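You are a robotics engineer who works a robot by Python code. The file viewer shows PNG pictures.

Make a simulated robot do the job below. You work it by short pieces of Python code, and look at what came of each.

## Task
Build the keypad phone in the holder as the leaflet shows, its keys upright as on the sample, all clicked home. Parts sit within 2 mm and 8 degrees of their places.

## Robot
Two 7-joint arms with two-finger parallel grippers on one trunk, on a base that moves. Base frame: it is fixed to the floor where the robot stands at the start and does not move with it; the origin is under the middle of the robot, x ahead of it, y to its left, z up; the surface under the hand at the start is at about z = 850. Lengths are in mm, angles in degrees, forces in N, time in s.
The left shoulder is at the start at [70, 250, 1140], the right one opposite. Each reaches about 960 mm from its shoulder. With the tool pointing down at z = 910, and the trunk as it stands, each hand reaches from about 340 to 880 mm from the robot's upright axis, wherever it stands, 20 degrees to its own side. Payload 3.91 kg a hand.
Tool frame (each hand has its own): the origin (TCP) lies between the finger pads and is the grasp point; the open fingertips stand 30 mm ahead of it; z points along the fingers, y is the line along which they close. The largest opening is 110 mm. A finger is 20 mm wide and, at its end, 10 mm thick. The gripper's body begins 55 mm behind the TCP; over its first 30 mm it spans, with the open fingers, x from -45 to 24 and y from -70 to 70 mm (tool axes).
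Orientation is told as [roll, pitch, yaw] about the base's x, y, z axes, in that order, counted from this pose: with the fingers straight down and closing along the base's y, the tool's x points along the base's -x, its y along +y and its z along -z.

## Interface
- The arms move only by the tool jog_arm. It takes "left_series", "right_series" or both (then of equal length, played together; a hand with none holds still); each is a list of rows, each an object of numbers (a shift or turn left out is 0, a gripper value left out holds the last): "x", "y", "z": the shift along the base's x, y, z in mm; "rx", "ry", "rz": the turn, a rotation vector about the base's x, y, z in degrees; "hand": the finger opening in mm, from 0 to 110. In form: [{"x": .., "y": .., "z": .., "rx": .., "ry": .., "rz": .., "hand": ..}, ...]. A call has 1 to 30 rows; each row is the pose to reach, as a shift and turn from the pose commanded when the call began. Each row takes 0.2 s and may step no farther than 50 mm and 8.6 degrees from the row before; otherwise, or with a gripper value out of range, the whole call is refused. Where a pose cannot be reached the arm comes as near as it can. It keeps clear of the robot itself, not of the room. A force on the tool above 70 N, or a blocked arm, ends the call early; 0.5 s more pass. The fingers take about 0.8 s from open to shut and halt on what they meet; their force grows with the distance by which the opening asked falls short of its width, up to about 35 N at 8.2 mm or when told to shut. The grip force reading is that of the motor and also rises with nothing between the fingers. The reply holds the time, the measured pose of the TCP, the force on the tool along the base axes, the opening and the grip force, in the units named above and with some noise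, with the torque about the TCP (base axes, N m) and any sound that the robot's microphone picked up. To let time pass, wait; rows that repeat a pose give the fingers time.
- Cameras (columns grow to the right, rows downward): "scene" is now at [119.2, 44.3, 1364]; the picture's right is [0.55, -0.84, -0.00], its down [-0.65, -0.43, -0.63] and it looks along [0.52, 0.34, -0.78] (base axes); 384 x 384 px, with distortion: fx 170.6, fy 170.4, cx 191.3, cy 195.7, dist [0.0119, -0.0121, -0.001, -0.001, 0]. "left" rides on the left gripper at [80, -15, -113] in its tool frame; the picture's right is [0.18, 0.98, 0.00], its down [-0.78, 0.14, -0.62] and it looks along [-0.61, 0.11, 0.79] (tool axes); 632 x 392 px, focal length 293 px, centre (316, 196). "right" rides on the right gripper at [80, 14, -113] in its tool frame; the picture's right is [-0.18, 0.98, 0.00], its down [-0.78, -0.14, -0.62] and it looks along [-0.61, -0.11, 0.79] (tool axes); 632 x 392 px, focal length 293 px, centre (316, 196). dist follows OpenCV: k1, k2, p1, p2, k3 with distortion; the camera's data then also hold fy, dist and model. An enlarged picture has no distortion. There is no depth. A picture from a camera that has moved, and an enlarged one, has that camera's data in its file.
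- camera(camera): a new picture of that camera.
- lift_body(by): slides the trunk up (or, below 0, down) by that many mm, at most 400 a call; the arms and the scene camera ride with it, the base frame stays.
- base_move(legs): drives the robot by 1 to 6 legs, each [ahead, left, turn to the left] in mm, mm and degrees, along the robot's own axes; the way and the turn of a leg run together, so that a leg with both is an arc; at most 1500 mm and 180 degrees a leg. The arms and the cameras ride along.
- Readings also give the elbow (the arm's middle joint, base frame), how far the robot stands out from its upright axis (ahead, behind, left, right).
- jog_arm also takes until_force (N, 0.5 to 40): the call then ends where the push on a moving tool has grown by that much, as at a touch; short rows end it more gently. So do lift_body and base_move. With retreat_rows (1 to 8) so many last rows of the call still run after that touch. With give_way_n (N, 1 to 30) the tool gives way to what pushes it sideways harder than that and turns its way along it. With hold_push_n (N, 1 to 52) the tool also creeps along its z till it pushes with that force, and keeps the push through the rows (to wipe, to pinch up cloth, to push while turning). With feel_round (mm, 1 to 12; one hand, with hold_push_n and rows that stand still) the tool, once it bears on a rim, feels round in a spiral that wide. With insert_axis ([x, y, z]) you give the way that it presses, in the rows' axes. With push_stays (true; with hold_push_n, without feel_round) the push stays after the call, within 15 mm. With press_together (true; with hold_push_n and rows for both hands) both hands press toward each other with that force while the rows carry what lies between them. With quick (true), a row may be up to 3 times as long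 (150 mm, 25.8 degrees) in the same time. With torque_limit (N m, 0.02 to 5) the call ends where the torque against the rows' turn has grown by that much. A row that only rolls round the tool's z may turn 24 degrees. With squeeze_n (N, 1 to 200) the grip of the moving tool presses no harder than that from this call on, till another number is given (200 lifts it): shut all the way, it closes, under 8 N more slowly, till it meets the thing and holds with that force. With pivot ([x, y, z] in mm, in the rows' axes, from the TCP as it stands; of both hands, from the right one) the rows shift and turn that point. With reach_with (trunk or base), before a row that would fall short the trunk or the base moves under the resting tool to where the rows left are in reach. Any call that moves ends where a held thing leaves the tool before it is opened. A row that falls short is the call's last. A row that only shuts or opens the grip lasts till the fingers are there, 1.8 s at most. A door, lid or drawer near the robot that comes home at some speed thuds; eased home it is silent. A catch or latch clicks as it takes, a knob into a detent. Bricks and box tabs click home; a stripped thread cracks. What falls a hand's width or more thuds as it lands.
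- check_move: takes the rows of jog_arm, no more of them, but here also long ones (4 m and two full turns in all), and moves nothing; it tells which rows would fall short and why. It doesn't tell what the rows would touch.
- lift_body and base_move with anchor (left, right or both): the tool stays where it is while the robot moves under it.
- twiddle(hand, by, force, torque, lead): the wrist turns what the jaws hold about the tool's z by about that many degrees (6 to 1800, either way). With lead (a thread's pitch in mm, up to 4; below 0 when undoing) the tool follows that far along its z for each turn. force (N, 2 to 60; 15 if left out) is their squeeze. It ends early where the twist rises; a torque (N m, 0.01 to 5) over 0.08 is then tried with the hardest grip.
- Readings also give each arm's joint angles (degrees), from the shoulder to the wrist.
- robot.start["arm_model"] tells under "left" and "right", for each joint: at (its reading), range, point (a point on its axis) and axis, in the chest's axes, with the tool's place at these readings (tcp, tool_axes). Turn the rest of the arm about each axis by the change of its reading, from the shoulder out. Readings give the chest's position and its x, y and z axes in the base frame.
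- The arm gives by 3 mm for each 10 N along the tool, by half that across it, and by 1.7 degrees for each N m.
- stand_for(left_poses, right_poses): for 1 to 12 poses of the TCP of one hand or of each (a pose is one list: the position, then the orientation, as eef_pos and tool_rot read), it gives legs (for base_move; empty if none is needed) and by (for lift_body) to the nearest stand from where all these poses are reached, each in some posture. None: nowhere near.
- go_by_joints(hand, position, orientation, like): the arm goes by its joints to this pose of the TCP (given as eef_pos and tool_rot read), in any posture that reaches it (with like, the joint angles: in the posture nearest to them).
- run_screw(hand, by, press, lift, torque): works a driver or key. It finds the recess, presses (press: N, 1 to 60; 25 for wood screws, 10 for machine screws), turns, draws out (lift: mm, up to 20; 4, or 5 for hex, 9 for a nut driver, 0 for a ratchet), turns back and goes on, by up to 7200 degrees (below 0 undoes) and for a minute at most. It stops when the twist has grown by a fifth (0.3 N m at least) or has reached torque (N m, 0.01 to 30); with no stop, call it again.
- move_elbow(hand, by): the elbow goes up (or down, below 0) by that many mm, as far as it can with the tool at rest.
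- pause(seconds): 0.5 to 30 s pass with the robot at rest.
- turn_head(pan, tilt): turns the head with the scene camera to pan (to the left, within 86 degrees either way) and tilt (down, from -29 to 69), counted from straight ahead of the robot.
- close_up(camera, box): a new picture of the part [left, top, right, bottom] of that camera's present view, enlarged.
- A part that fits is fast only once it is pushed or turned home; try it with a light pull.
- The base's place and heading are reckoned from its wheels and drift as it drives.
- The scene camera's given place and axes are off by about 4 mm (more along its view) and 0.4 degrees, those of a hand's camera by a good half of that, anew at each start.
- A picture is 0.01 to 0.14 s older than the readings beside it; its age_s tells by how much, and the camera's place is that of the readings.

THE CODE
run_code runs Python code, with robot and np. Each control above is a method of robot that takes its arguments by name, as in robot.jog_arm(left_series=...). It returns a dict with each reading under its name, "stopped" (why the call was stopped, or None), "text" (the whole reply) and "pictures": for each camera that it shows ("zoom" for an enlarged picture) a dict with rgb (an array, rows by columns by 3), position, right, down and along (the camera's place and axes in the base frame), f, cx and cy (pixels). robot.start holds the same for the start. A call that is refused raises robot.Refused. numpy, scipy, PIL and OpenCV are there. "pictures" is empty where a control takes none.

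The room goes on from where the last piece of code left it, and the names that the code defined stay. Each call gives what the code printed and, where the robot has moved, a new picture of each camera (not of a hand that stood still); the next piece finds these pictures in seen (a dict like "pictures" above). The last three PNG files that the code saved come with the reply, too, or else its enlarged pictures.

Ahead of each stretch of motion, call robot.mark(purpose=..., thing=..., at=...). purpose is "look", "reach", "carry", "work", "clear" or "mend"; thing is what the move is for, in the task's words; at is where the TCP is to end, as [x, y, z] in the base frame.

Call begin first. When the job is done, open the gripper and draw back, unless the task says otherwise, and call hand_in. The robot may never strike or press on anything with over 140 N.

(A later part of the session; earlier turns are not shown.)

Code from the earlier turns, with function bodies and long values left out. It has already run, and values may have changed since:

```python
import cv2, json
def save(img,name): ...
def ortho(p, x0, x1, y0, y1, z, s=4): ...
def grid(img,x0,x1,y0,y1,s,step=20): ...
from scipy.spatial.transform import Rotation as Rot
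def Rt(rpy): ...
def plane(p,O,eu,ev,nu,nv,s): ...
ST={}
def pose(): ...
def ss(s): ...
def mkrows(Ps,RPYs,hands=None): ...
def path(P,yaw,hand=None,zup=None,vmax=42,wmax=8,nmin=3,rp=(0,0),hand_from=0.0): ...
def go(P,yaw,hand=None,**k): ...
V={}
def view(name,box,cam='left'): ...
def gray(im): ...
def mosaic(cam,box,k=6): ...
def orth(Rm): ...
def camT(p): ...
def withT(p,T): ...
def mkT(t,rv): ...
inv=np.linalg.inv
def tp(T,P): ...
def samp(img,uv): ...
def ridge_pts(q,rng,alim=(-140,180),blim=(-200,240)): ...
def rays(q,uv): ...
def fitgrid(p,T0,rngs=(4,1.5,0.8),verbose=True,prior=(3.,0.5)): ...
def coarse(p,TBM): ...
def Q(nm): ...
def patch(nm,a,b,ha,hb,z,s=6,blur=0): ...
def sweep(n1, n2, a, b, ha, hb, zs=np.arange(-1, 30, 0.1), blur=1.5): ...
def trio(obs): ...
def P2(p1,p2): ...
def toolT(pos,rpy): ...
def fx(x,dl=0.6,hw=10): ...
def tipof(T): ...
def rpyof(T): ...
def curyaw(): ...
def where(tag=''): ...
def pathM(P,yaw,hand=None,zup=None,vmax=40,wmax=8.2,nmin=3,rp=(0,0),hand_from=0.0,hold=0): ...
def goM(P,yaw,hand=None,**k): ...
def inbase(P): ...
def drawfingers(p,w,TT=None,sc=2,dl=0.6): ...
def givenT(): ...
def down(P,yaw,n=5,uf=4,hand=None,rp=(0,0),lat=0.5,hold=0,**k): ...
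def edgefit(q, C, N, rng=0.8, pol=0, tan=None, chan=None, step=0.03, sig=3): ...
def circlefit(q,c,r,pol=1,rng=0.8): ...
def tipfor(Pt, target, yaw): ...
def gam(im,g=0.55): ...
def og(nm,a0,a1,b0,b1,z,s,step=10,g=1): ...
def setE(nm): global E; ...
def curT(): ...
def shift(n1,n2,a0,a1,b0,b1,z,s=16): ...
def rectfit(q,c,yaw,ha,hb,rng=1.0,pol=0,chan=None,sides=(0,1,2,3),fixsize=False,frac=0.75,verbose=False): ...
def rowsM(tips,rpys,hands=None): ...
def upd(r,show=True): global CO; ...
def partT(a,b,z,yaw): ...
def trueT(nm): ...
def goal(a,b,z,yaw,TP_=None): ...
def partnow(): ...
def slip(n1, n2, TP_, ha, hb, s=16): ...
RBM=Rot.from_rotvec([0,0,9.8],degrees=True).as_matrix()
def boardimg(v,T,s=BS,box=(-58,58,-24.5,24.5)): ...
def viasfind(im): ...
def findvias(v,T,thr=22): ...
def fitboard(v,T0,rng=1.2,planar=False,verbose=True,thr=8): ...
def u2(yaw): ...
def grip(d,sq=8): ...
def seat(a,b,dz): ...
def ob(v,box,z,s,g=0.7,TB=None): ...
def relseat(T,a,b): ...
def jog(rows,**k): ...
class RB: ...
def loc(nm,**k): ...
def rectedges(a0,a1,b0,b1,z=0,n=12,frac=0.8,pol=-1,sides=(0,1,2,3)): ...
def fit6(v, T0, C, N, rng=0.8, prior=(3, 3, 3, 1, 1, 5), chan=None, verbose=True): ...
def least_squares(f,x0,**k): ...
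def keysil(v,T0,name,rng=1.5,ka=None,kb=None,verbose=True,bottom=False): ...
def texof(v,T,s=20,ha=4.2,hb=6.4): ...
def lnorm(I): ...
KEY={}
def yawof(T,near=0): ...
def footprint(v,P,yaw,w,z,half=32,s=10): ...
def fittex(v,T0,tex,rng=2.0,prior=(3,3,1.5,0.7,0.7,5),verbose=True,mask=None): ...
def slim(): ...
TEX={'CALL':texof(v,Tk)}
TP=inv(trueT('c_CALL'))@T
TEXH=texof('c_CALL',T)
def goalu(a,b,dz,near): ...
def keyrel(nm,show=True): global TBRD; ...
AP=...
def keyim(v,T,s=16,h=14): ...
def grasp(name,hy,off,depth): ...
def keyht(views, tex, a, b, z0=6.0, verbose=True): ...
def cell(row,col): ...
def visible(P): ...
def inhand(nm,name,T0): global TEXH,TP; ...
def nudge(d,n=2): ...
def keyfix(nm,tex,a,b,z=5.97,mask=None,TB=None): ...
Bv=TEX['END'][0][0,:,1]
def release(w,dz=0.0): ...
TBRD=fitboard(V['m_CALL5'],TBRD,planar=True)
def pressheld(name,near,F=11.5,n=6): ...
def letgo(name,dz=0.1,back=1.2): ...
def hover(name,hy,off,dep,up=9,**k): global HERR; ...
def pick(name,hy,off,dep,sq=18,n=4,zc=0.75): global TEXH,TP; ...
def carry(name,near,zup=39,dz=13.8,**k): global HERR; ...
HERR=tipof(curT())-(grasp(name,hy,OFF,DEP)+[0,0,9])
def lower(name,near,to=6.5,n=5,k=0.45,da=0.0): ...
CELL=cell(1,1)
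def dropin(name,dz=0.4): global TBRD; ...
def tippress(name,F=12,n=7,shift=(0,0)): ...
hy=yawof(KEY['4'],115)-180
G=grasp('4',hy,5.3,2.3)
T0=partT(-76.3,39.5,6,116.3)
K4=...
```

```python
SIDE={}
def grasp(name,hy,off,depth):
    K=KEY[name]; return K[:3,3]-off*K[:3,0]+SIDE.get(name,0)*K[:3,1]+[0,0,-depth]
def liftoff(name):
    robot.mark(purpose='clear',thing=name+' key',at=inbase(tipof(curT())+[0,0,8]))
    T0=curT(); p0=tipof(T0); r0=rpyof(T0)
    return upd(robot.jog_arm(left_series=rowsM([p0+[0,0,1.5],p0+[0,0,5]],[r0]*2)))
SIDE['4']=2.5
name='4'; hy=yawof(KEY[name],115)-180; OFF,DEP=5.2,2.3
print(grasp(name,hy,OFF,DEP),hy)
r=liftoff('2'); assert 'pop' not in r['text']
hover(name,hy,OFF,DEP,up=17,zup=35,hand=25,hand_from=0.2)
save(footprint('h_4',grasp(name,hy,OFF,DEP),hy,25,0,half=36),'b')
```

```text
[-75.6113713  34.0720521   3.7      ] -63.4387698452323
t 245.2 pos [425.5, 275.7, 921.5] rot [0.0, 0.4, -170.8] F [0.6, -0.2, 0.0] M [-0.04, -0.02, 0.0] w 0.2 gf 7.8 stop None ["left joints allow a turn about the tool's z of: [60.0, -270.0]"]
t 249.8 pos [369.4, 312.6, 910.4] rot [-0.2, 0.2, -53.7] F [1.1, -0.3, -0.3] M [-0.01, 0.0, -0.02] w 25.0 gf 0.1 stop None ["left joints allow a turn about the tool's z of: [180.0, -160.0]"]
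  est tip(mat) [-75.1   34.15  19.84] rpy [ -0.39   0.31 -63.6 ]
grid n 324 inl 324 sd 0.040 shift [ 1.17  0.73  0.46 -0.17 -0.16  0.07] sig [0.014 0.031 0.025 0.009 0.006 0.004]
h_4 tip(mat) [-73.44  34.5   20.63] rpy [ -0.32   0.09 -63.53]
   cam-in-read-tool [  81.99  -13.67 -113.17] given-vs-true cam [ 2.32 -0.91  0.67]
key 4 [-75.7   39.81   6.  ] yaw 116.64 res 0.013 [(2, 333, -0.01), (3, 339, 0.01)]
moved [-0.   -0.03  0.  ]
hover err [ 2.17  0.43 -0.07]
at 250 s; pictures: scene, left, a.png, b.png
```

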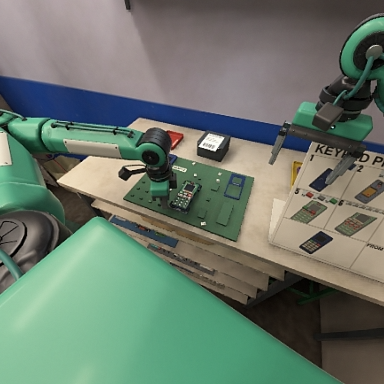

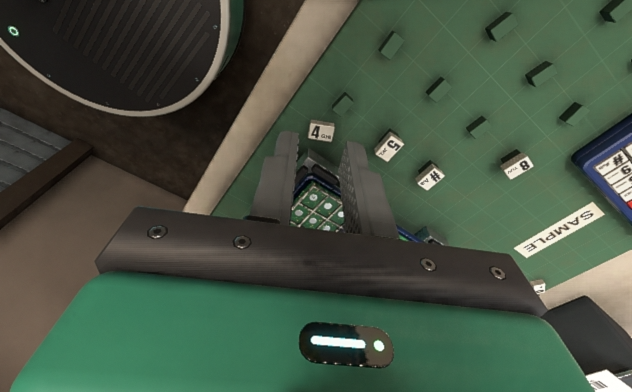

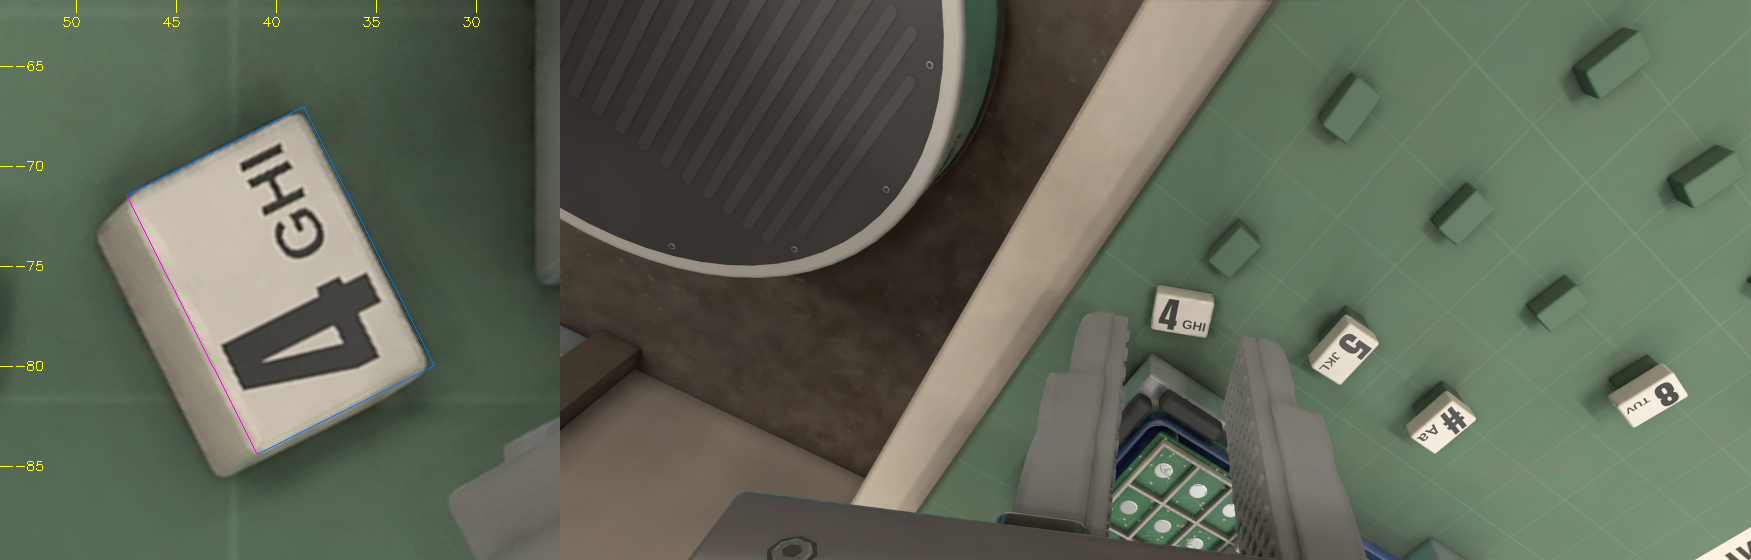

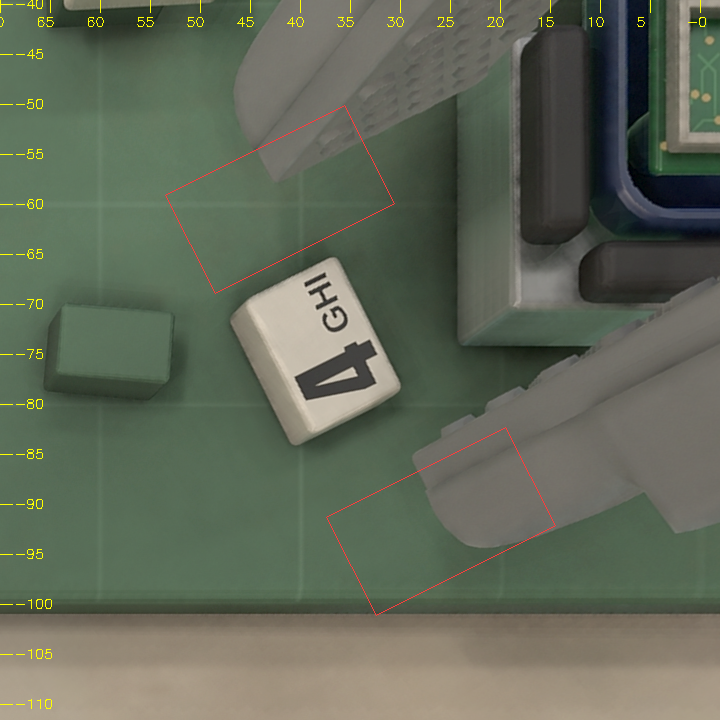

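```python
def pick(name,hy,off,dep,sq=18,n=4,zc=0.75,k=0.4):
    global TP,TEXH
    G=grasp(name,hy,off,dep)
    down(G+k*HERR,hy,n=n,uf=3.5,lat=.3,hold=1)
    assert ST['stopped'] is None,'touched'
    loc('g_'+name); K0=KEY[name]; K=keysil('g_'+name,K0,name)
    assert np.linalg.norm(K[:3,3]-K0[:3,3])<0.5,'key moved'
    KEY[name]=K; TEX[name]=texof('g_'+name,K)
    G=grasp(name,hy,off,dep); e=G-tipof(curT()); print('err',e.round(2))
    assert np.abs(e).max()<2.5
    el=e@u2(hy+90); ea=e@u2(hy)
    d=0.7*el*u2(hy+90)*(abs(el)>0.3)+0.7*ea*u2(hy)*(abs(ea)>0.5)+np.array([0,0,zc*e[2]*(abs(e[2])>0.25)])
    grip(d,sq)
    loc('c_'+name)
    K1=K@mkT([0,(tipof(curT())-K[:3,3])@K[:3,1],0],[0,0,0])
    T=inhand('c_'+name,name,K1)
    if T[2,3]<K[2,3]-0.05:
        T,cc=fittex('c_'+name,K1,TEX[name],prior=(3,3,0.04,.5,.5,5)); TP=inv(trueT('c_'+name))@T; TEXH=texof('c_'+name,T)
        print('on the support: in hand x %.2f y %.2f depth %.2f'%(TP[0,3],TP[1,3],30-TP[2,3]))
    save(gam(V['c_'+name]['rgb'][600:1300,1100:2100],0.7),'a')
hy=yawof(KEY[name],115)-180
pick(name,hy,OFF,DEP,n=6,k=0.35)
```

```text
t 251.4 pos [367.5, 312.8, 893.6] rot [0.2, 0.2, -53.8] F [-0.2, 0.1, 0.0] M [-0.02, 0.0, -0.01] w 25.0 gf 0.1 stop None ["left joints allow a turn about the tool's z of: [180.0, -160.0]"]
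  est tip(mat) [-75.11  35.07   3.83] rpy [  0.08   0.08 -63.63]
grid n 251 inl 251 sd 0.035 shift [ 0.21  0.   -0.44 -0.05 -0.01  0.07] sig [0.013 0.03  0.025 0.009 0.006 0.004]
g_4 tip(mat) [-74.79  34.99   3.47] rpy [ 6.000e-02  3.000e-02 -6.356e+01]
   cam-in-read-tool [  80.84  -13.35 -112.97] given-vs-true cam [ 2.98 -1.73  0.92]
key 4 [-75.69  39.81   6.  ] yaw 116.46 res 0.009 [(2, 302, -0.0), (3, 274, 0.0)]
err [-0.83 -0.95  0.23]
t 252.8 pos [367.5, 311.9, 893.3] rot [-0.1, 0.2, -53.7] F [-0.1, 0.7, 0.3] M [-0.01, 0.0, -0.03] w 13.6 gf 17.2 stop None ["left joints allow a turn about the tool's z of: [180.0, -160.0]"]
grid n 267 inl 267 sd 0.037 shift [ 0.21 -0.19  0.31 -0.02 -0.04 -0.1 ] sig [0.013 0.03  0.023 0.009 0.006 0.004]
c_4 tip(mat) [-74.89  33.71   3.54] rpy [ -0.21  -0.   -63.56]
   cam-in-read-tool [  80.89  -14.52 -111.69] given-vs-true cam [ 1.68 -2.01 -0.69]
tex cc 0.987 pose [-77.19  38.38   6.07] [ 3.600e-01 -9.000e-02  1.166e+02]
in hand x 5.20 y 0.01 depth 2.53
at 253 s; pictures: scene, left, a.png
```

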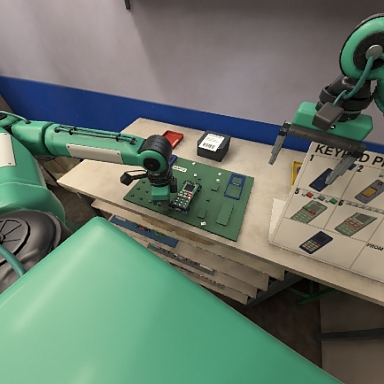

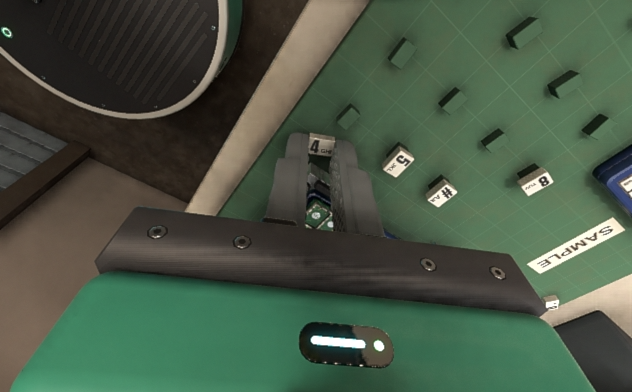

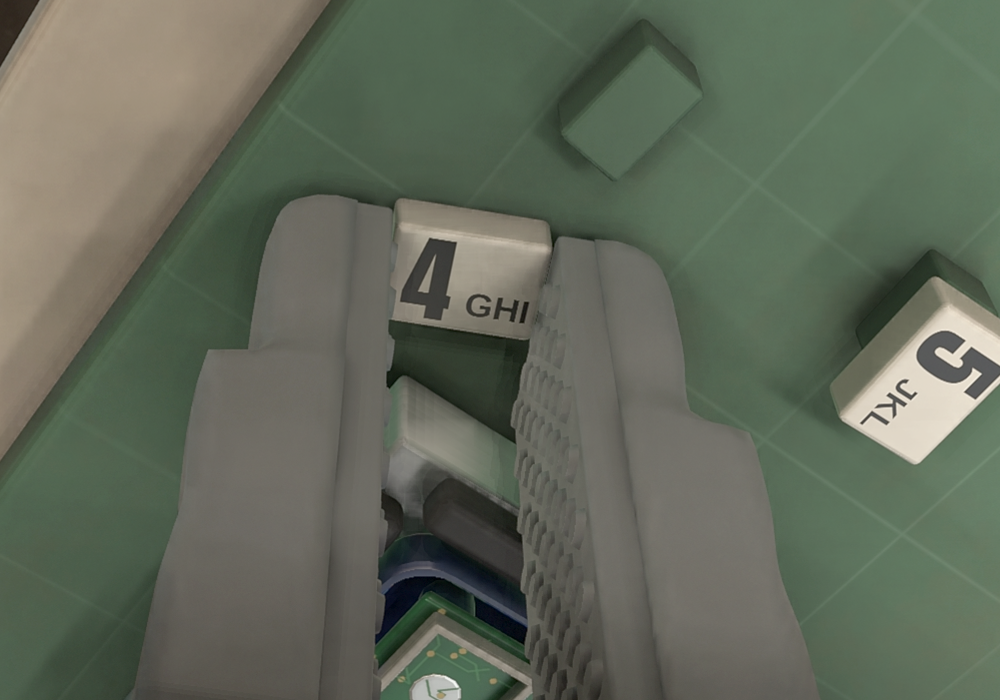

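```python
CELL=cell(2,0)
d,e,Tk=carry('4',-180,dz=14.3,zup=38)
T=inhand('s_4','4',trueT('s_4')@TP); relseat(T,*CELL)
def audit(nm,names):
    TB=fitboard(V[nm],TBRD,planar=True,verbose=False)
    for n in names:
        print('%5s'%n,end=' '); keyfix(nm,TEX[n],*cell(*POS[n]),TB=TB)
POS={'CALL':(0,0),'MENU':(0,1),'END':(0,2),'1':(1,0),'2':(1,1),'3':(1,2),'4':(2,0),'5':(2,1),'6':(2,2),'7':(3,0),'8':(3,1),'9':(3,2),'*':(4,0),'0':(4,1),'#':(4,2)}
audit('s_4',['CALL','MENU','END','1','2','3'])
```

```text
t 257.7 pos [408.1, 291.4, 922.4] rot [0.4, 0.2, -170.0] F [0.3, -0.4, 0.4] M [0.02, 0.01, 0.0] w 13.6 gf 16.6 stop None ['left_mean force: [0.15, -0.14, -0.14]', 'right_mean force: [-0.5, 0.33, -0.06]', "left joints allow a turn about the tool's z of: [60.0, -270.0]"]
  est tip(mat) [-38.19   6.4   32.74] rpy [   0.63    0.19 -179.86]
grid n 468 inl 468 sd 0.041 shift [-1.52  0.37 -0.47  0.25  0.17 -0.03] sig [0.025 0.016 0.014 0.003 0.008 0.002]
s_4 tip(mat) [-40.16   7.43  32.44] rpy [ 3.8000e-01  2.0000e-02 -1.7989e+02]
   cam-in-read-tool [  80.6   -15.84 -112.13] given-vs-true cam [-0.02 -4.26  0.14]
hover err [-1.61  1.18  0.71]
board n 48 px 0.16 pose [ -5.13 -10.12  19.96] [-0.03  0.01 -0.14]
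tex cc 0.976 pose [-34.78   7.49  35.32] [-0.06 -0.25  0.25]
   part vs seat: d [-1.68  1.17 15.37] rot [-0.03 -0.26  0.39]
   part vs seat: d [-1.86  1.12 15.02] rot [-0.2  -0.12  0.42]
tex cc 0.976 pose [-34.76   7.5   35.36] [ 0.03 -0.28  0.21]
in hand x 5.40 y -0.04 depth 2.92
   part vs seat: d [-1.66  1.17 15.41] rot [ 0.06 -0.29  0.35]
 CALL s_4 da 0.02 db 0.04 yaw 0.48 cc 0.994
 MENU s_4 da -0.02 db 0.09 yaw 0.40 cc 0.995
  END s_4 da -0.02 db -0.07 yaw -0.11 cc 0.995
    1 s_4 da -0.06 db 0.01 yaw 0.11 cc 0.992
    2 s_4 da -0.07 db -0.04 yaw -0.22 cc 0.990
    3 s_4 da -0.06 db -0.10 yaw -0.26 cc 0.992
at 258 s; pictures: scene, left, a.png
```

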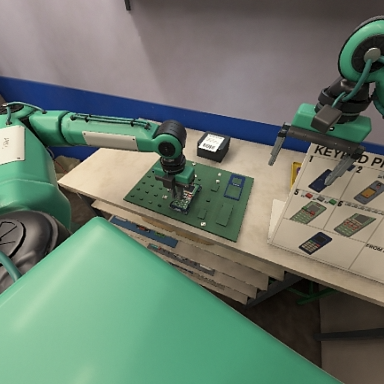

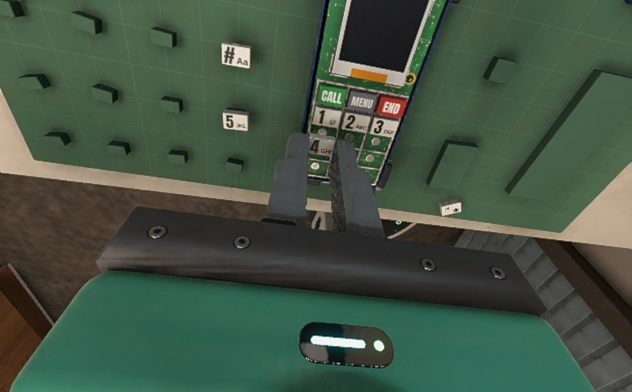

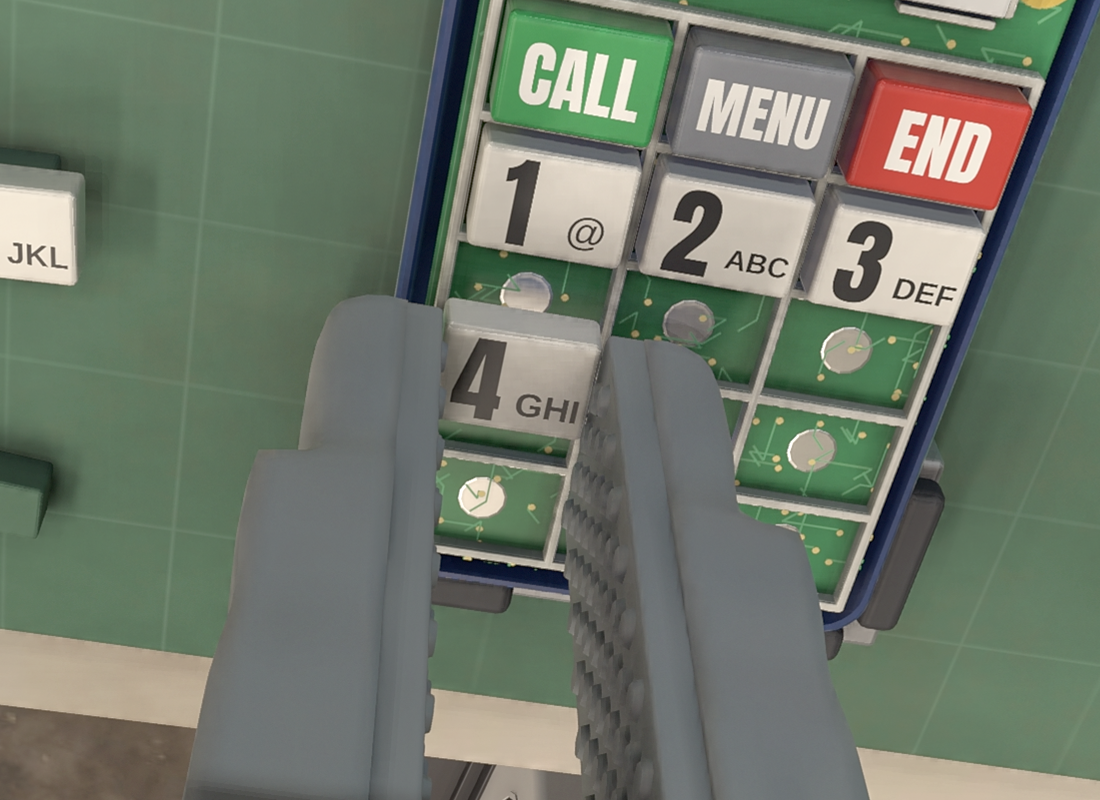

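```python
def cell(row,col): return (-4.45-11.82*row, 16.38*(1-col))
CELL=cell(2,0)
d,e,Tk=lower('4',-180,n=6,k=0.25)
if d[2]<7.6 and np.abs(d[:2]).max()<0.6:
    print(pressheld('4',-180))
```

```text
t 259.6 pos [409.2, 291.0, 915.3] rot [0.2, -0.1, -170.5] F [0.3, -0.1, 1.3] M [0.0, 0.01, 0.01] w 13.6 gf 17.3 stop stopped in row 7 (left hand): the force on the tool changed by as much as was asked; the commanded pose now lies on the row's line, as far along as the tool got ["left joints allow a turn about the tool's z of: [60.0, -270.0]", "stopped in row 7 (left hand): the force on the tool changed by as much as was asked; the commanded pose now lies on the row's line, as far along as the tool got"]
  est tip(mat) [-39.32   6.96  25.33] rpy [  0.18  -0.28 179.61]
grid n 450 inl 450 sd 0.041 shift [ 0.09 -1.15 -0.68  0.15 -0.02  0.03] sig [0.024 0.016 0.015 0.003 0.008 0.002]
i_4 tip(mat) [-39.18   6.15  24.59] rpy [ 4.0000e-02 -2.6000e-01  1.7964e+02]
   cam-in-read-tool [  79.65  -14.43 -112.39] given-vs-true cam [-1.06 -4.48  1.09]
board n 39 px 0.18 pose [ -5.61 -10.18  19.96] [-0.03  0.01 -0.13]
tex cc 0.999 pose [-33.77   6.15  27.49] [ 0.41  0.04 -0.3 ]
   part vs seat: d [-0.1  -0.11  7.54] rot [ 0.44  0.03 -0.17]
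   part vs seat: d [-0.11 -0.11  7.53] rot [ 0.41 -0.   -0.14]
t 261.3 pos [408.2, 289.6, 912.0] rot [0.1, 0.3, -170.5] F [0.5, 1.7, 11.3] M [0.07, -0.07, 0.01] w 14.0 gf 17.7 stop None ['left_mean force: [0.35, 0.82, 9.23]', 'right_mean force: [-0.45, 0.09, -0.17]', "left joints allow a turn about the tool's z of: [60.0, -270.0]", 'heard: snap, pop']
grid n 441 inl 441 sd 0.042 shift [ 1.37  1.37  0.7  -0.06  0.05  0.02] sig [0.024 0.017 0.015 0.004 0.008 0.002]
p_4 tip(mat) [-38.96   6.2   22.07] rpy [-1.0000e-02  9.0000e-02  1.7966e+02]
   cam-in-read-tool [  80.52  -16.95 -113.01] given-vs-true cam [-1.51 -3.34  0.99]
board n 40 px 0.31 pose [ -5.64 -10.21  19.96] [-0.03  0.01 -0.11]
tex cc 0.996 pose [-33.52   6.23  26.08] [ 0.16 -0.48 -0.3 ]
   part vs seat: d [ 0.18 -0.    6.13] rot [ 0.19 -0.49 -0.19]
   part vs seat: d [ 0.13 -0.02  5.05] rot [ 0.45 -0.35 -0.14]
tip in board [-33.35  16.34   2.12]
(True, array([ 1.78273106e-01, -1.87043040e-03,  6.12987332e+00]))
at 261 s; pictures: scene, left, a.png
```

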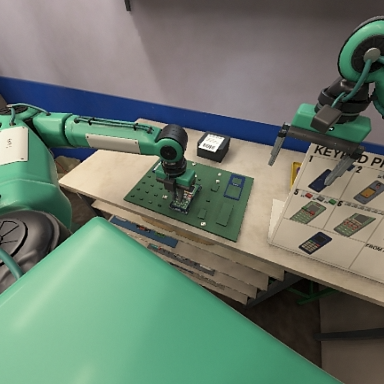

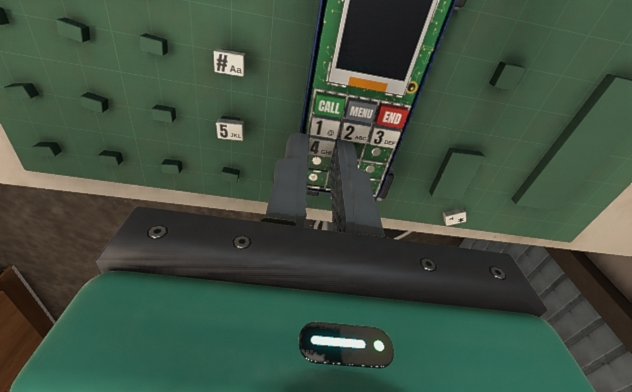

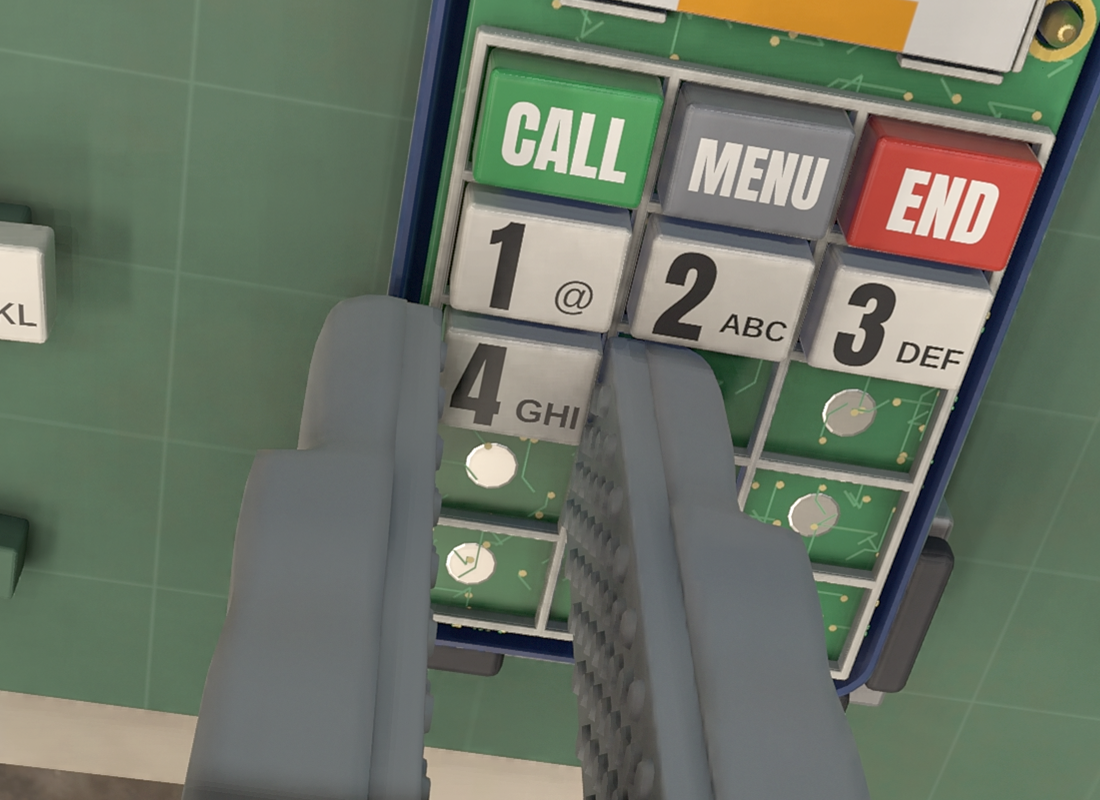

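```python
fitboard(V['p_4'],TBRD,planar=False); fitboard(V['i_4'],TBRD,planar=False)
TB=fitboard(V['p_4'],TBRD,planar=False,verbose=False)
for n in ['CALL','MENU','END','1','2','3']:
    print('%5s'%n,end=' '); keyfix('p_4',TEX[n],*cell(*POS[n]),TB=TB)
print('4',end=' '); keyfix('p_4',TEX['4'],*cell(2,0),TB=TB,mask=np.abs(Bv)<5.8)
keyht(['p_4'],TEX['4'],*cell(2,0))
print(ST['text'][:700])
```

```text
board n 40 px 0.09 pose [ -5.68 -10.24  19.78] [-0.09 -0.07 -0.1 ]
board n 37 px 0.07 pose [ -5.63 -10.19  19.9 ] [-0.04 -0.04 -0.12]
 CALL p_4 da 0.04 db 0.04 yaw 0.48 cc 0.994
 MENU p_4 da -0.01 db 0.09 yaw 0.39 cc 0.994
  END p_4 da -0.02 db -0.05 yaw -0.10 cc 0.995
    1 p_4 da -0.02 db 0.00 yaw 0.10 cc 0.992
    2 p_4 da -0.03 db -0.03 yaw -0.26 cc 0.993
    3 p_4 da -0.02 db -0.08 yaw -0.27 cc 0.994
4 p_4 da 0.02 db -0.02 yaw -0.06 cc 0.970
seated: da 0.23 db 0.01 top 6.22 rot [ 0.28 -0.45 -0.21] cc 0.972
t: 261.3
left_eef_pos: [408.2, 289.6, 912.0]
left_tool_rot: [0.1, 0.3, -170.5]
left_ft_force: [0.5, 1.7, 11.3]
left_mean force: [0.35, 0.82, 9.23]
left_moment: [0.07, -0.07, 0.01]
left_grip_width: 14.0
left_finger_force: 17.7
left_joint angles: [89.7, 69.1, -93.3, 134.2, 87.0, -87.3, -105.3]
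left_elbow: [231.0, 616.8, 1120.3]
right_eef_pos: [499.7, 3.7, 1108.1]
right_tool_rot: [-0.1, 0.1, 0.0]
right_ft_force: [0.2, 0.7, -0.4]
right_mean force: [-0.45, 0.09, -0.17]
right_moment: [0.0, 0.0, 0.01]
right_grip_width: 110.0
right_finger_force: 0.1
right_joint angles: [94.2, 15.3, -68.1, 99.9, -81.6, 111.9, -93.0]
right_elbow: [460.1, -336.8, 1159.9]
left joints allow a turn about the tool's z of:
at 261 s; pictures: none, as the robot has not moved
```

```python
def pressheld(name,near,F=11.0,n=6):
    robot.mark(purpose='work',thing=name+' key',at=inbase(goalu(*CELL,6,near)[0]))
    r=upd(robot.jog_arm(left_series=[{}]*n,hold_push_n=F))
    loc('p_'+name)
    d,e,Tk=keyrel('p_'+name); print('tip in board',tp(inv(TBRD),tipof(curT())).round(2))
    return 'snap' in r['text'],d
r=letgo('4',dz=0.5,back=0.0)
loc('r_4'); TBRD=fitboard(V['r_4'],TBRD,planar=True); audit('r_4',['1','2','4'])
print(tp(inv(TBRD),tipof(curT())).round(2))
save(gam(V['r_4']['rgb'][500:1300,1050:2150],0.7),'b')
```

```text
t 262.8 pos [409.7, 289.8, 915.5] rot [0.2, -0.1, -170.6] F [-0.7, 0.2, 0.5] M [0.02, -0.02, 0.01] w 22.7 gf 0.0 stop None ["left joints allow a turn about the tool's z of: [60.0, -270.0]"]
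grid n 443 inl 443 sd 0.041 shift [-1.67 -0.6   0.11  0.03  0.03  0.07] sig [0.024 0.016 0.015 0.003 0.008 0.002]
r_4 tip(mat) [-39.37   5.46  25.71] rpy [ 6.0000e-02 -3.4000e-01  1.7963e+02]
   cam-in-read-tool [  80.33  -15.17 -111.59] given-vs-true cam [-0.08 -4.53 -0.52]
board n 47 px 0.30 pose [ -5.95 -10.16  19.96] [-0.03  0.01  0.04]
    1 r_4 da 0.00 db -0.02 yaw 0.08 cc 0.997
    2 r_4 da -0.00 db -0.04 yaw -0.28 cc 0.992
    4 r_4 da 0.05 db -0.03 yaw -0.16 cc 0.996
[-33.41  15.63   5.76]
at 263 s; pictures: scene, left, b.png
```

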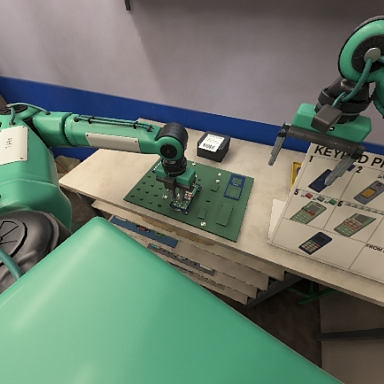

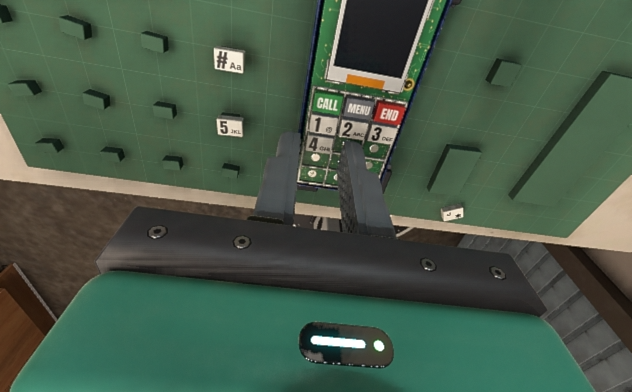

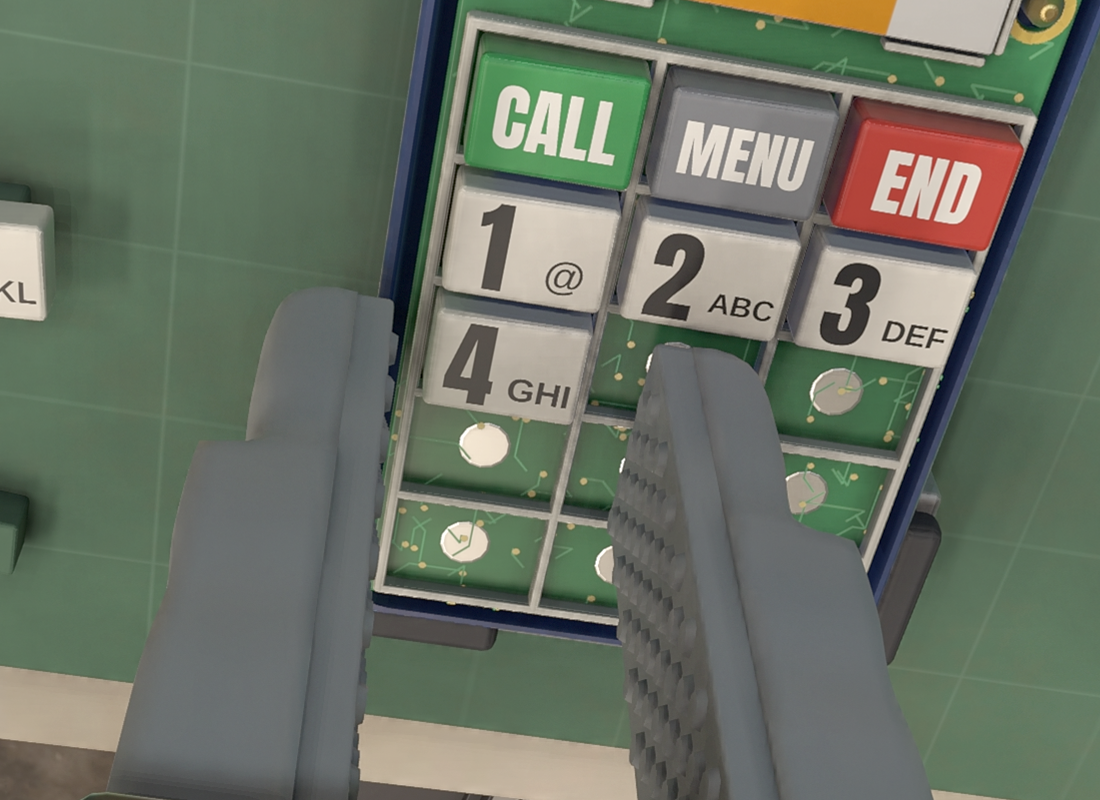

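```python
TBa=fitboard(V['r_4'],TBRD,planar=False); TBb=fitboard(V['s_4'],TBRD,planar=False)
save(np.hstack([og('s_4',-80,15,-45,30,18,10,5,.7),og('r_4',-80,15,-45,30,18,10,5,.7)]),'a')
p=robot.close_up(camera='scene',box=[150,160,214,224])['pictures']['zoom']; save(cv2.resize(gam(p['rgb'],0.7),None,fx=2,fy=2,interpolation=cv2.INTER_CUBIC),'b')
```

```text
board n 45 px 0.09 pose [ -6.   -10.18  19.8 ] [-0.04 -0.02  0.04]
board n 47 px 0.07 pose [ -5.15 -10.13  19.9 ] [-0.04 -0.03 -0.14]
at 263 s; pictures: a.png, b.png
```

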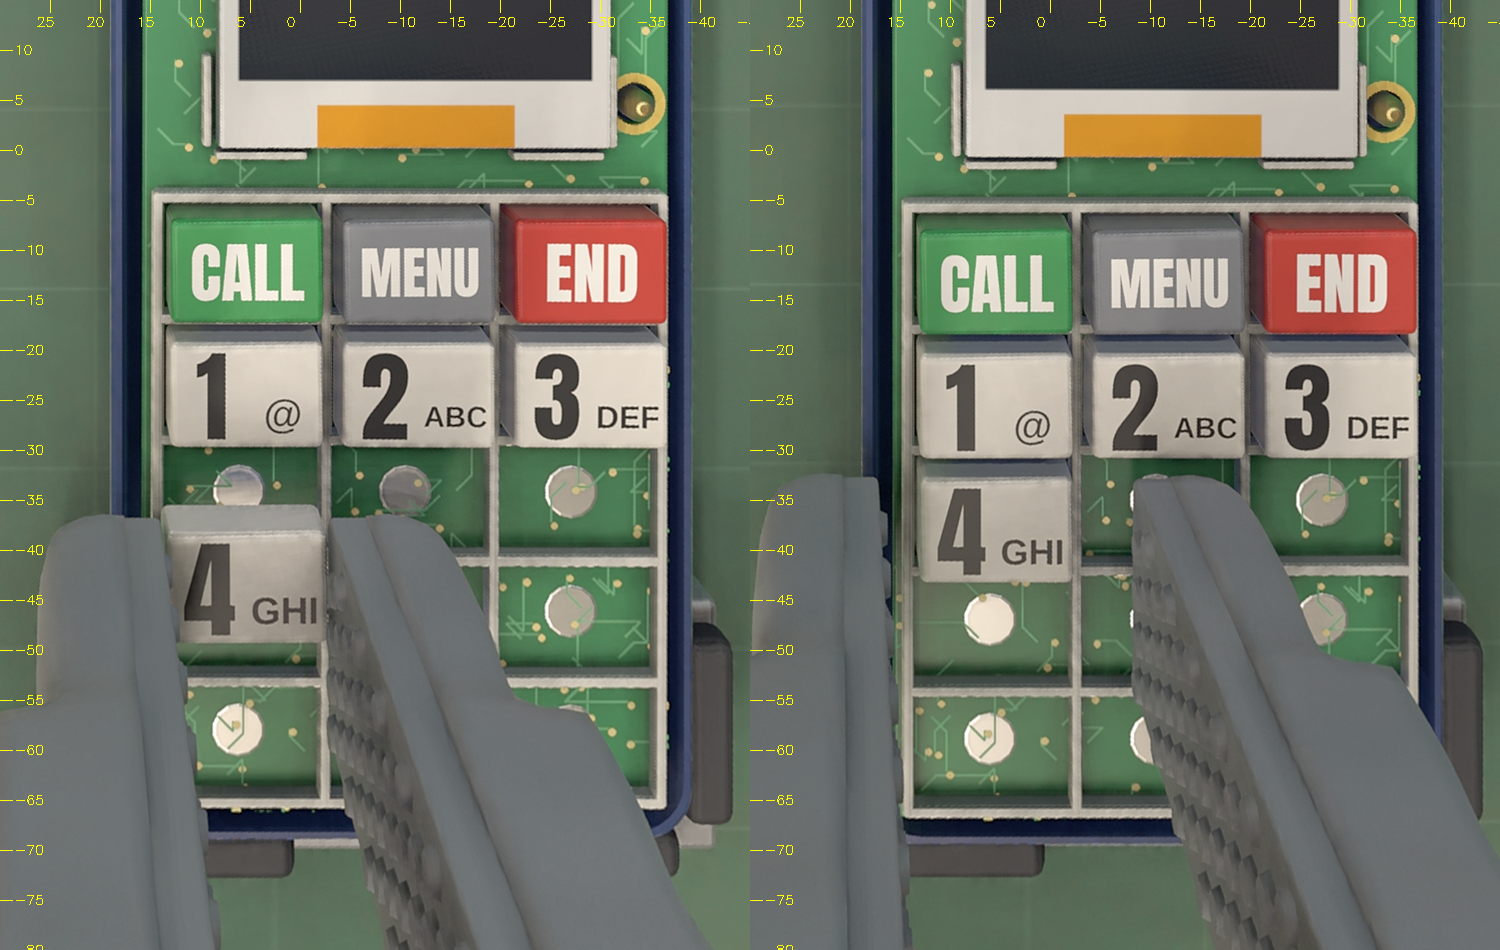

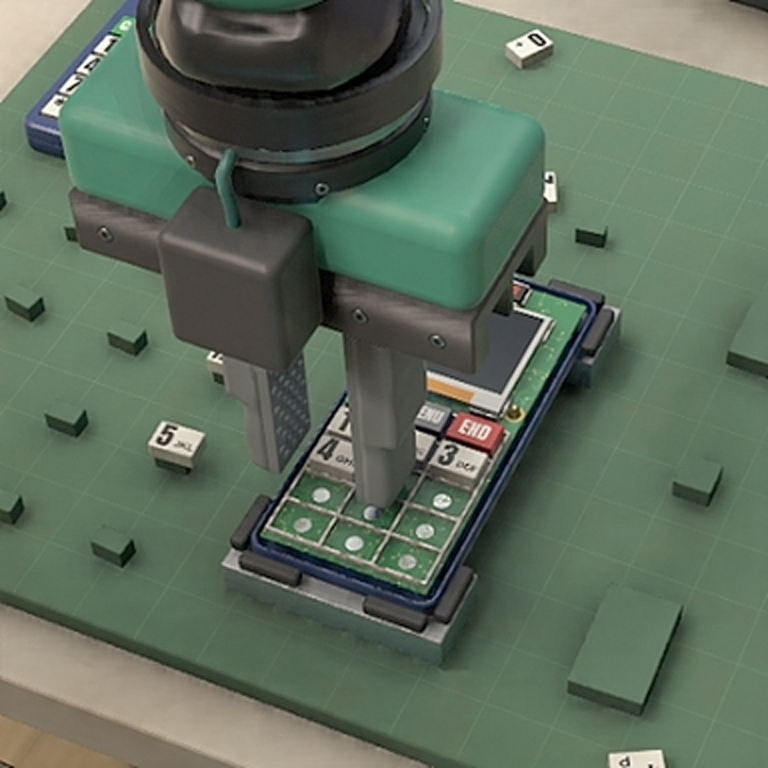

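```python
def shellrel(nm,show=False):
    TB=fitboard(V[nm],TBRD,planar=False,verbose=False); v=V[nm]; q=withT(v,inv(TB)@v['T']); zr=18.0-TB[2,3]
    out={}
    def edge(P,N,sign,chan):
        d,w=edgefit(q,np.array(P,float),np.array(N,float),1.2,sign,chan=chan); ok=w>0.5*np.median(w)
        return np.median(d[ok]),np.median(w)
    return TB,q,zr
ims=[]
for nm in ['s_4','i_4','p_4','r_4']:
    TB,q,zr=shellrel(nm); print(nm,TB[:3,3].round(2),Rot.from_matrix(TB[:3,:3]).as_euler('xyz',degrees=True).round(2))
    a=grid(gam(ortho(q,4,18,-32,-18,3.0,30),0.6),4,18,-32,-18,30,2)
    b=grid(gam(ortho(q,-68,-54,2,16,zr,30),0.5),-68,-54,2,16,30,2)
    c=grid(gam(ortho(q,0,14,20,34,zr,30),0.5),0,14,20,34,30,2)
    ims.append(np.vstack([a,b,c]))
save(np.hstack(ims),'a')
```

```text
s_4 [ -5.15 -10.13  19.9 ] [-0.04 -0.03 -0.14]
i_4 [ -5.63 -10.19  19.9 ] [-0.04 -0.04 -0.12]
p_4 [ -5.68 -10.24  19.78] [-0.1  -0.08 -0.1 ]
r_4 [ -6.   -10.18  19.8 ] [-0.04 -0.02  0.04]
at 263 s; pictures: a.png
```

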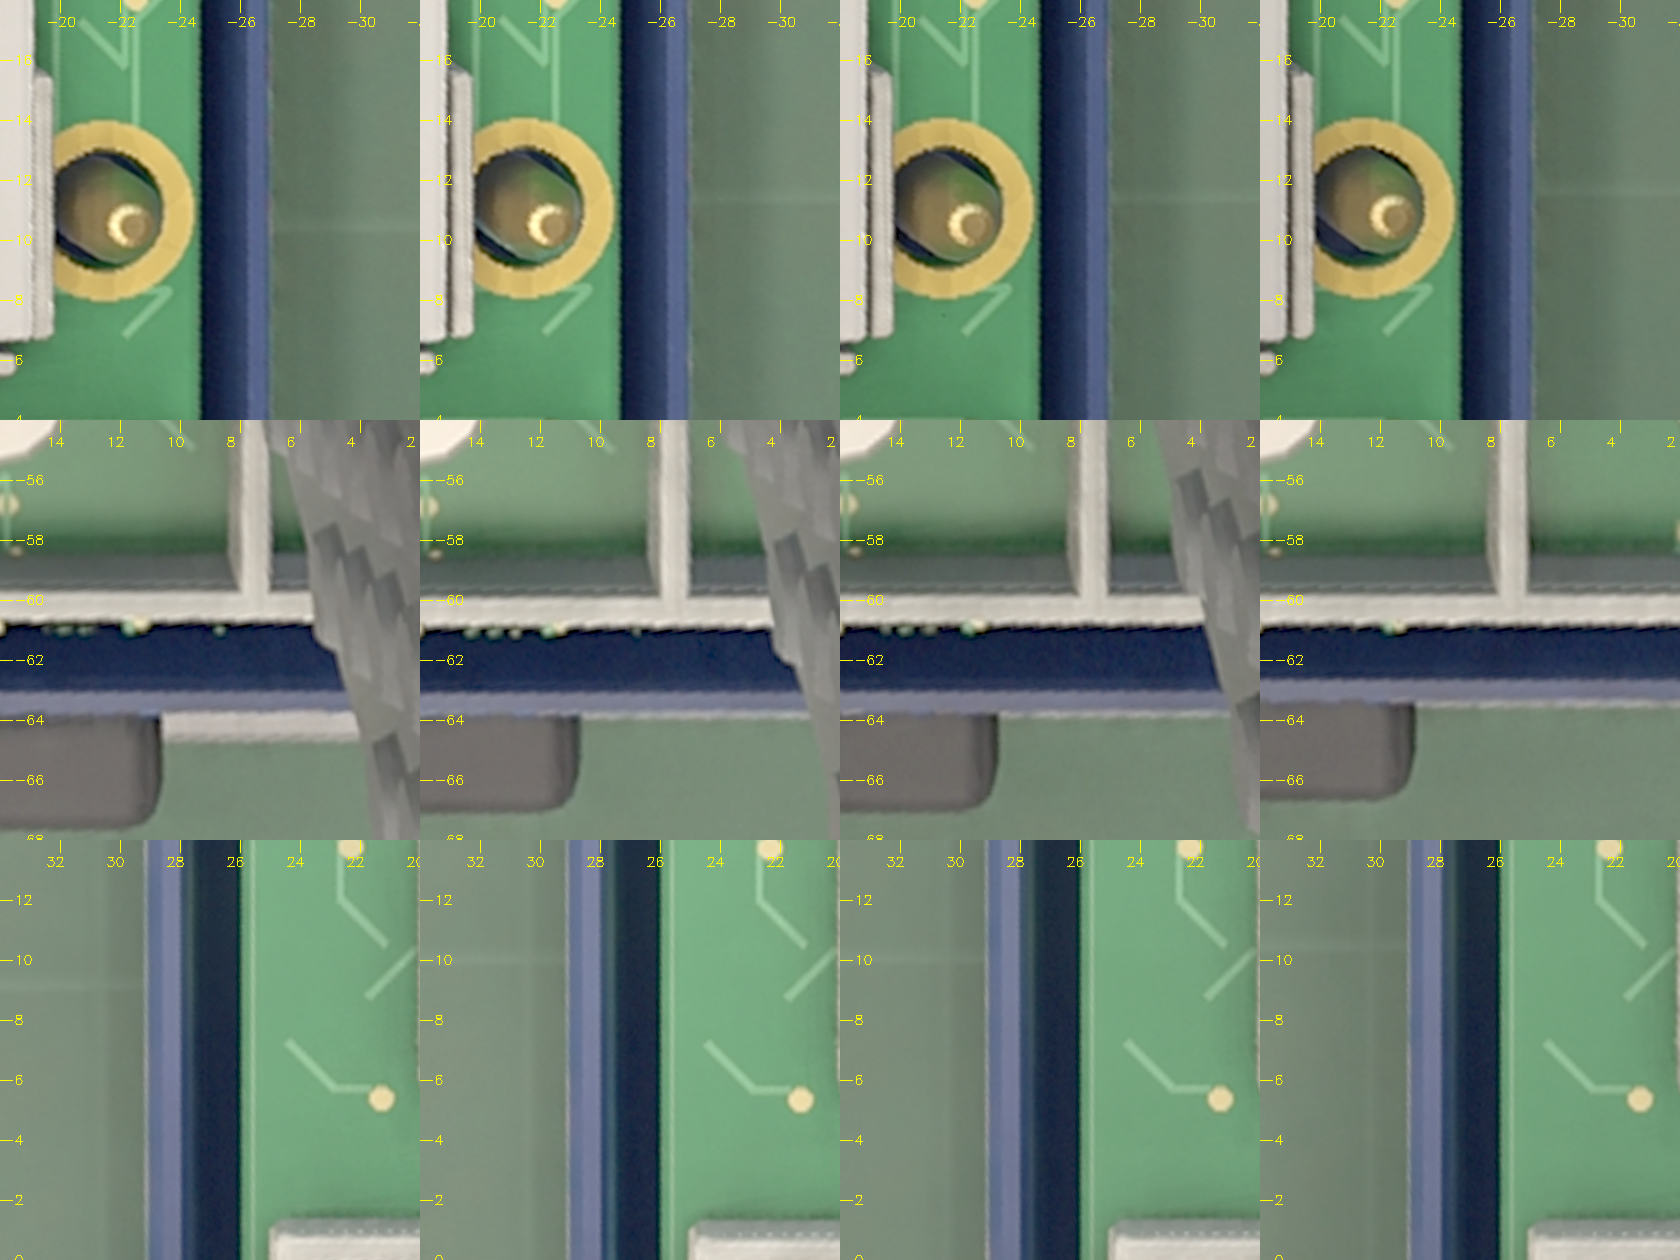

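```python
G=tp(TBRD,[-10.5,0,6.0])
robot.mark(purpose='mend',thing='board',at=inbase(G))
T0=curT(); p0=tipof(T0); r0=rpyof(T0); r1=[0,0,r0[2]]
H=G+[0,0,5.5]
tips=[np.r_[p0[:2],G[2]+3.5],np.r_[p0[:2]+0.1*(H-p0)[:2],H[2]+0.5],np.r_[p0[:2]+0.5*(H-p0)[:2],H[2]+0.7],np.r_[p0[:2]+0.9*(H-p0)[:2],H[2]+0.3],H,G+[0,0,3.0],G+[0,0,2.2]]
r=upd(robot.jog_arm(left_series=rowsM(tips,[r0,r0,r1,r1,r1,r1,r1],[None,None,None,2,None,None,None]),squeeze_n=18))
loc('m_brd'); TBm=fitboard(V['m_brd'],TBRD,planar=False); print('tip in board',tp(inv(TBm),tipof(curT())).round(2))
assert ST['left_grip_width']<4
r=upd(robot.jog_arm(left_series=[{}]*7,hold_push_n=12))
loc('m_brd2'); TBm=fitboard(V['m_brd2'],TBRD,planar=False); print('tip in board',tp(inv(TBm),tipof(curT())).round(2))
def pinrim(nms):
    ims=[]
    for nm in nms:
        TB,q,zr=shellrel(nm)
        ims.append(np.vstack([grid(gam(ortho(q,4,18,-32,-18,3.0,30),0.6),4,18,-32,-18,30,2),grid(gam(ortho(q,48,62,15,29,3.0,30),0.6),48,62,15,29,30,2)]))
    return np.hstack(ims)
save(pinrim(['p_2','m_brd','m_brd2']),'a')
```

```text
t 264.6 pos [434.6, 279.2, 918.2] rot [-0.1, 0.5, -170.4] F [0.1, 0.3, 0.3] M [0.0, 0.02, -0.03] w 0.0 gf 0.1 stop None ["left joints allow a turn about the tool's z of: [60.0, -270.0]"]
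grid n 534 inl 534 sd 0.042 shift [ 0.   -0.38 -0.88 -0.01  0.01 -0.2 ] sig [0.019 0.015 0.014 0.003 0.006 0.002]
m_brd tip(mat) [-16.38  -9.19  27.42] rpy [ -0.22   0.25 179.63]
   cam-in-read-tool [  77.99  -15.97 -111.5 ] given-vs-true cam [-2.4  -3.32  0.37]
board n 40 px 0.10 pose [ -5.99 -10.17  19.84] [-0.11  0.01  0.04]
tip in board [-10.39   0.97   7.58]
t 266.2 pos [432.9, 277.9, 915.2] rot [-0.1, 0.5, -170.4] F [-1.4, 1.7, 10.8] M [0.02, 0.07, -0.01] w 0.0 gf 0.0 stop None ['left_mean force: [-1.13, 1.33, 10.57]', 'right_mean force: [0.25, -0.14, 0.14]', "left joints allow a turn about the tool's z of: [60.0, -270.0]"]
grid n 526 inl 526 sd 0.041 shift [ 1.29  0.78  1.3   0.01 -0.01 -0.  ] sig [0.019 0.016 0.013 0.003 0.006 0.002]
m_brd2 tip(mat) [-16.98  -9.38  25.71] rpy [ -0.23   0.26 179.63]
   cam-in-read-tool [  80.79  -15.71 -112.77] given-vs-true cam [-0.88 -4.4   0.36]
board n 40 px 0.11 pose [ -5.9  -10.24  19.8 ] [-0.11 -0.01  0.04]
tip in board [-11.08   0.86   5.91]
at 266 s; pictures: scene, left, a.png
```

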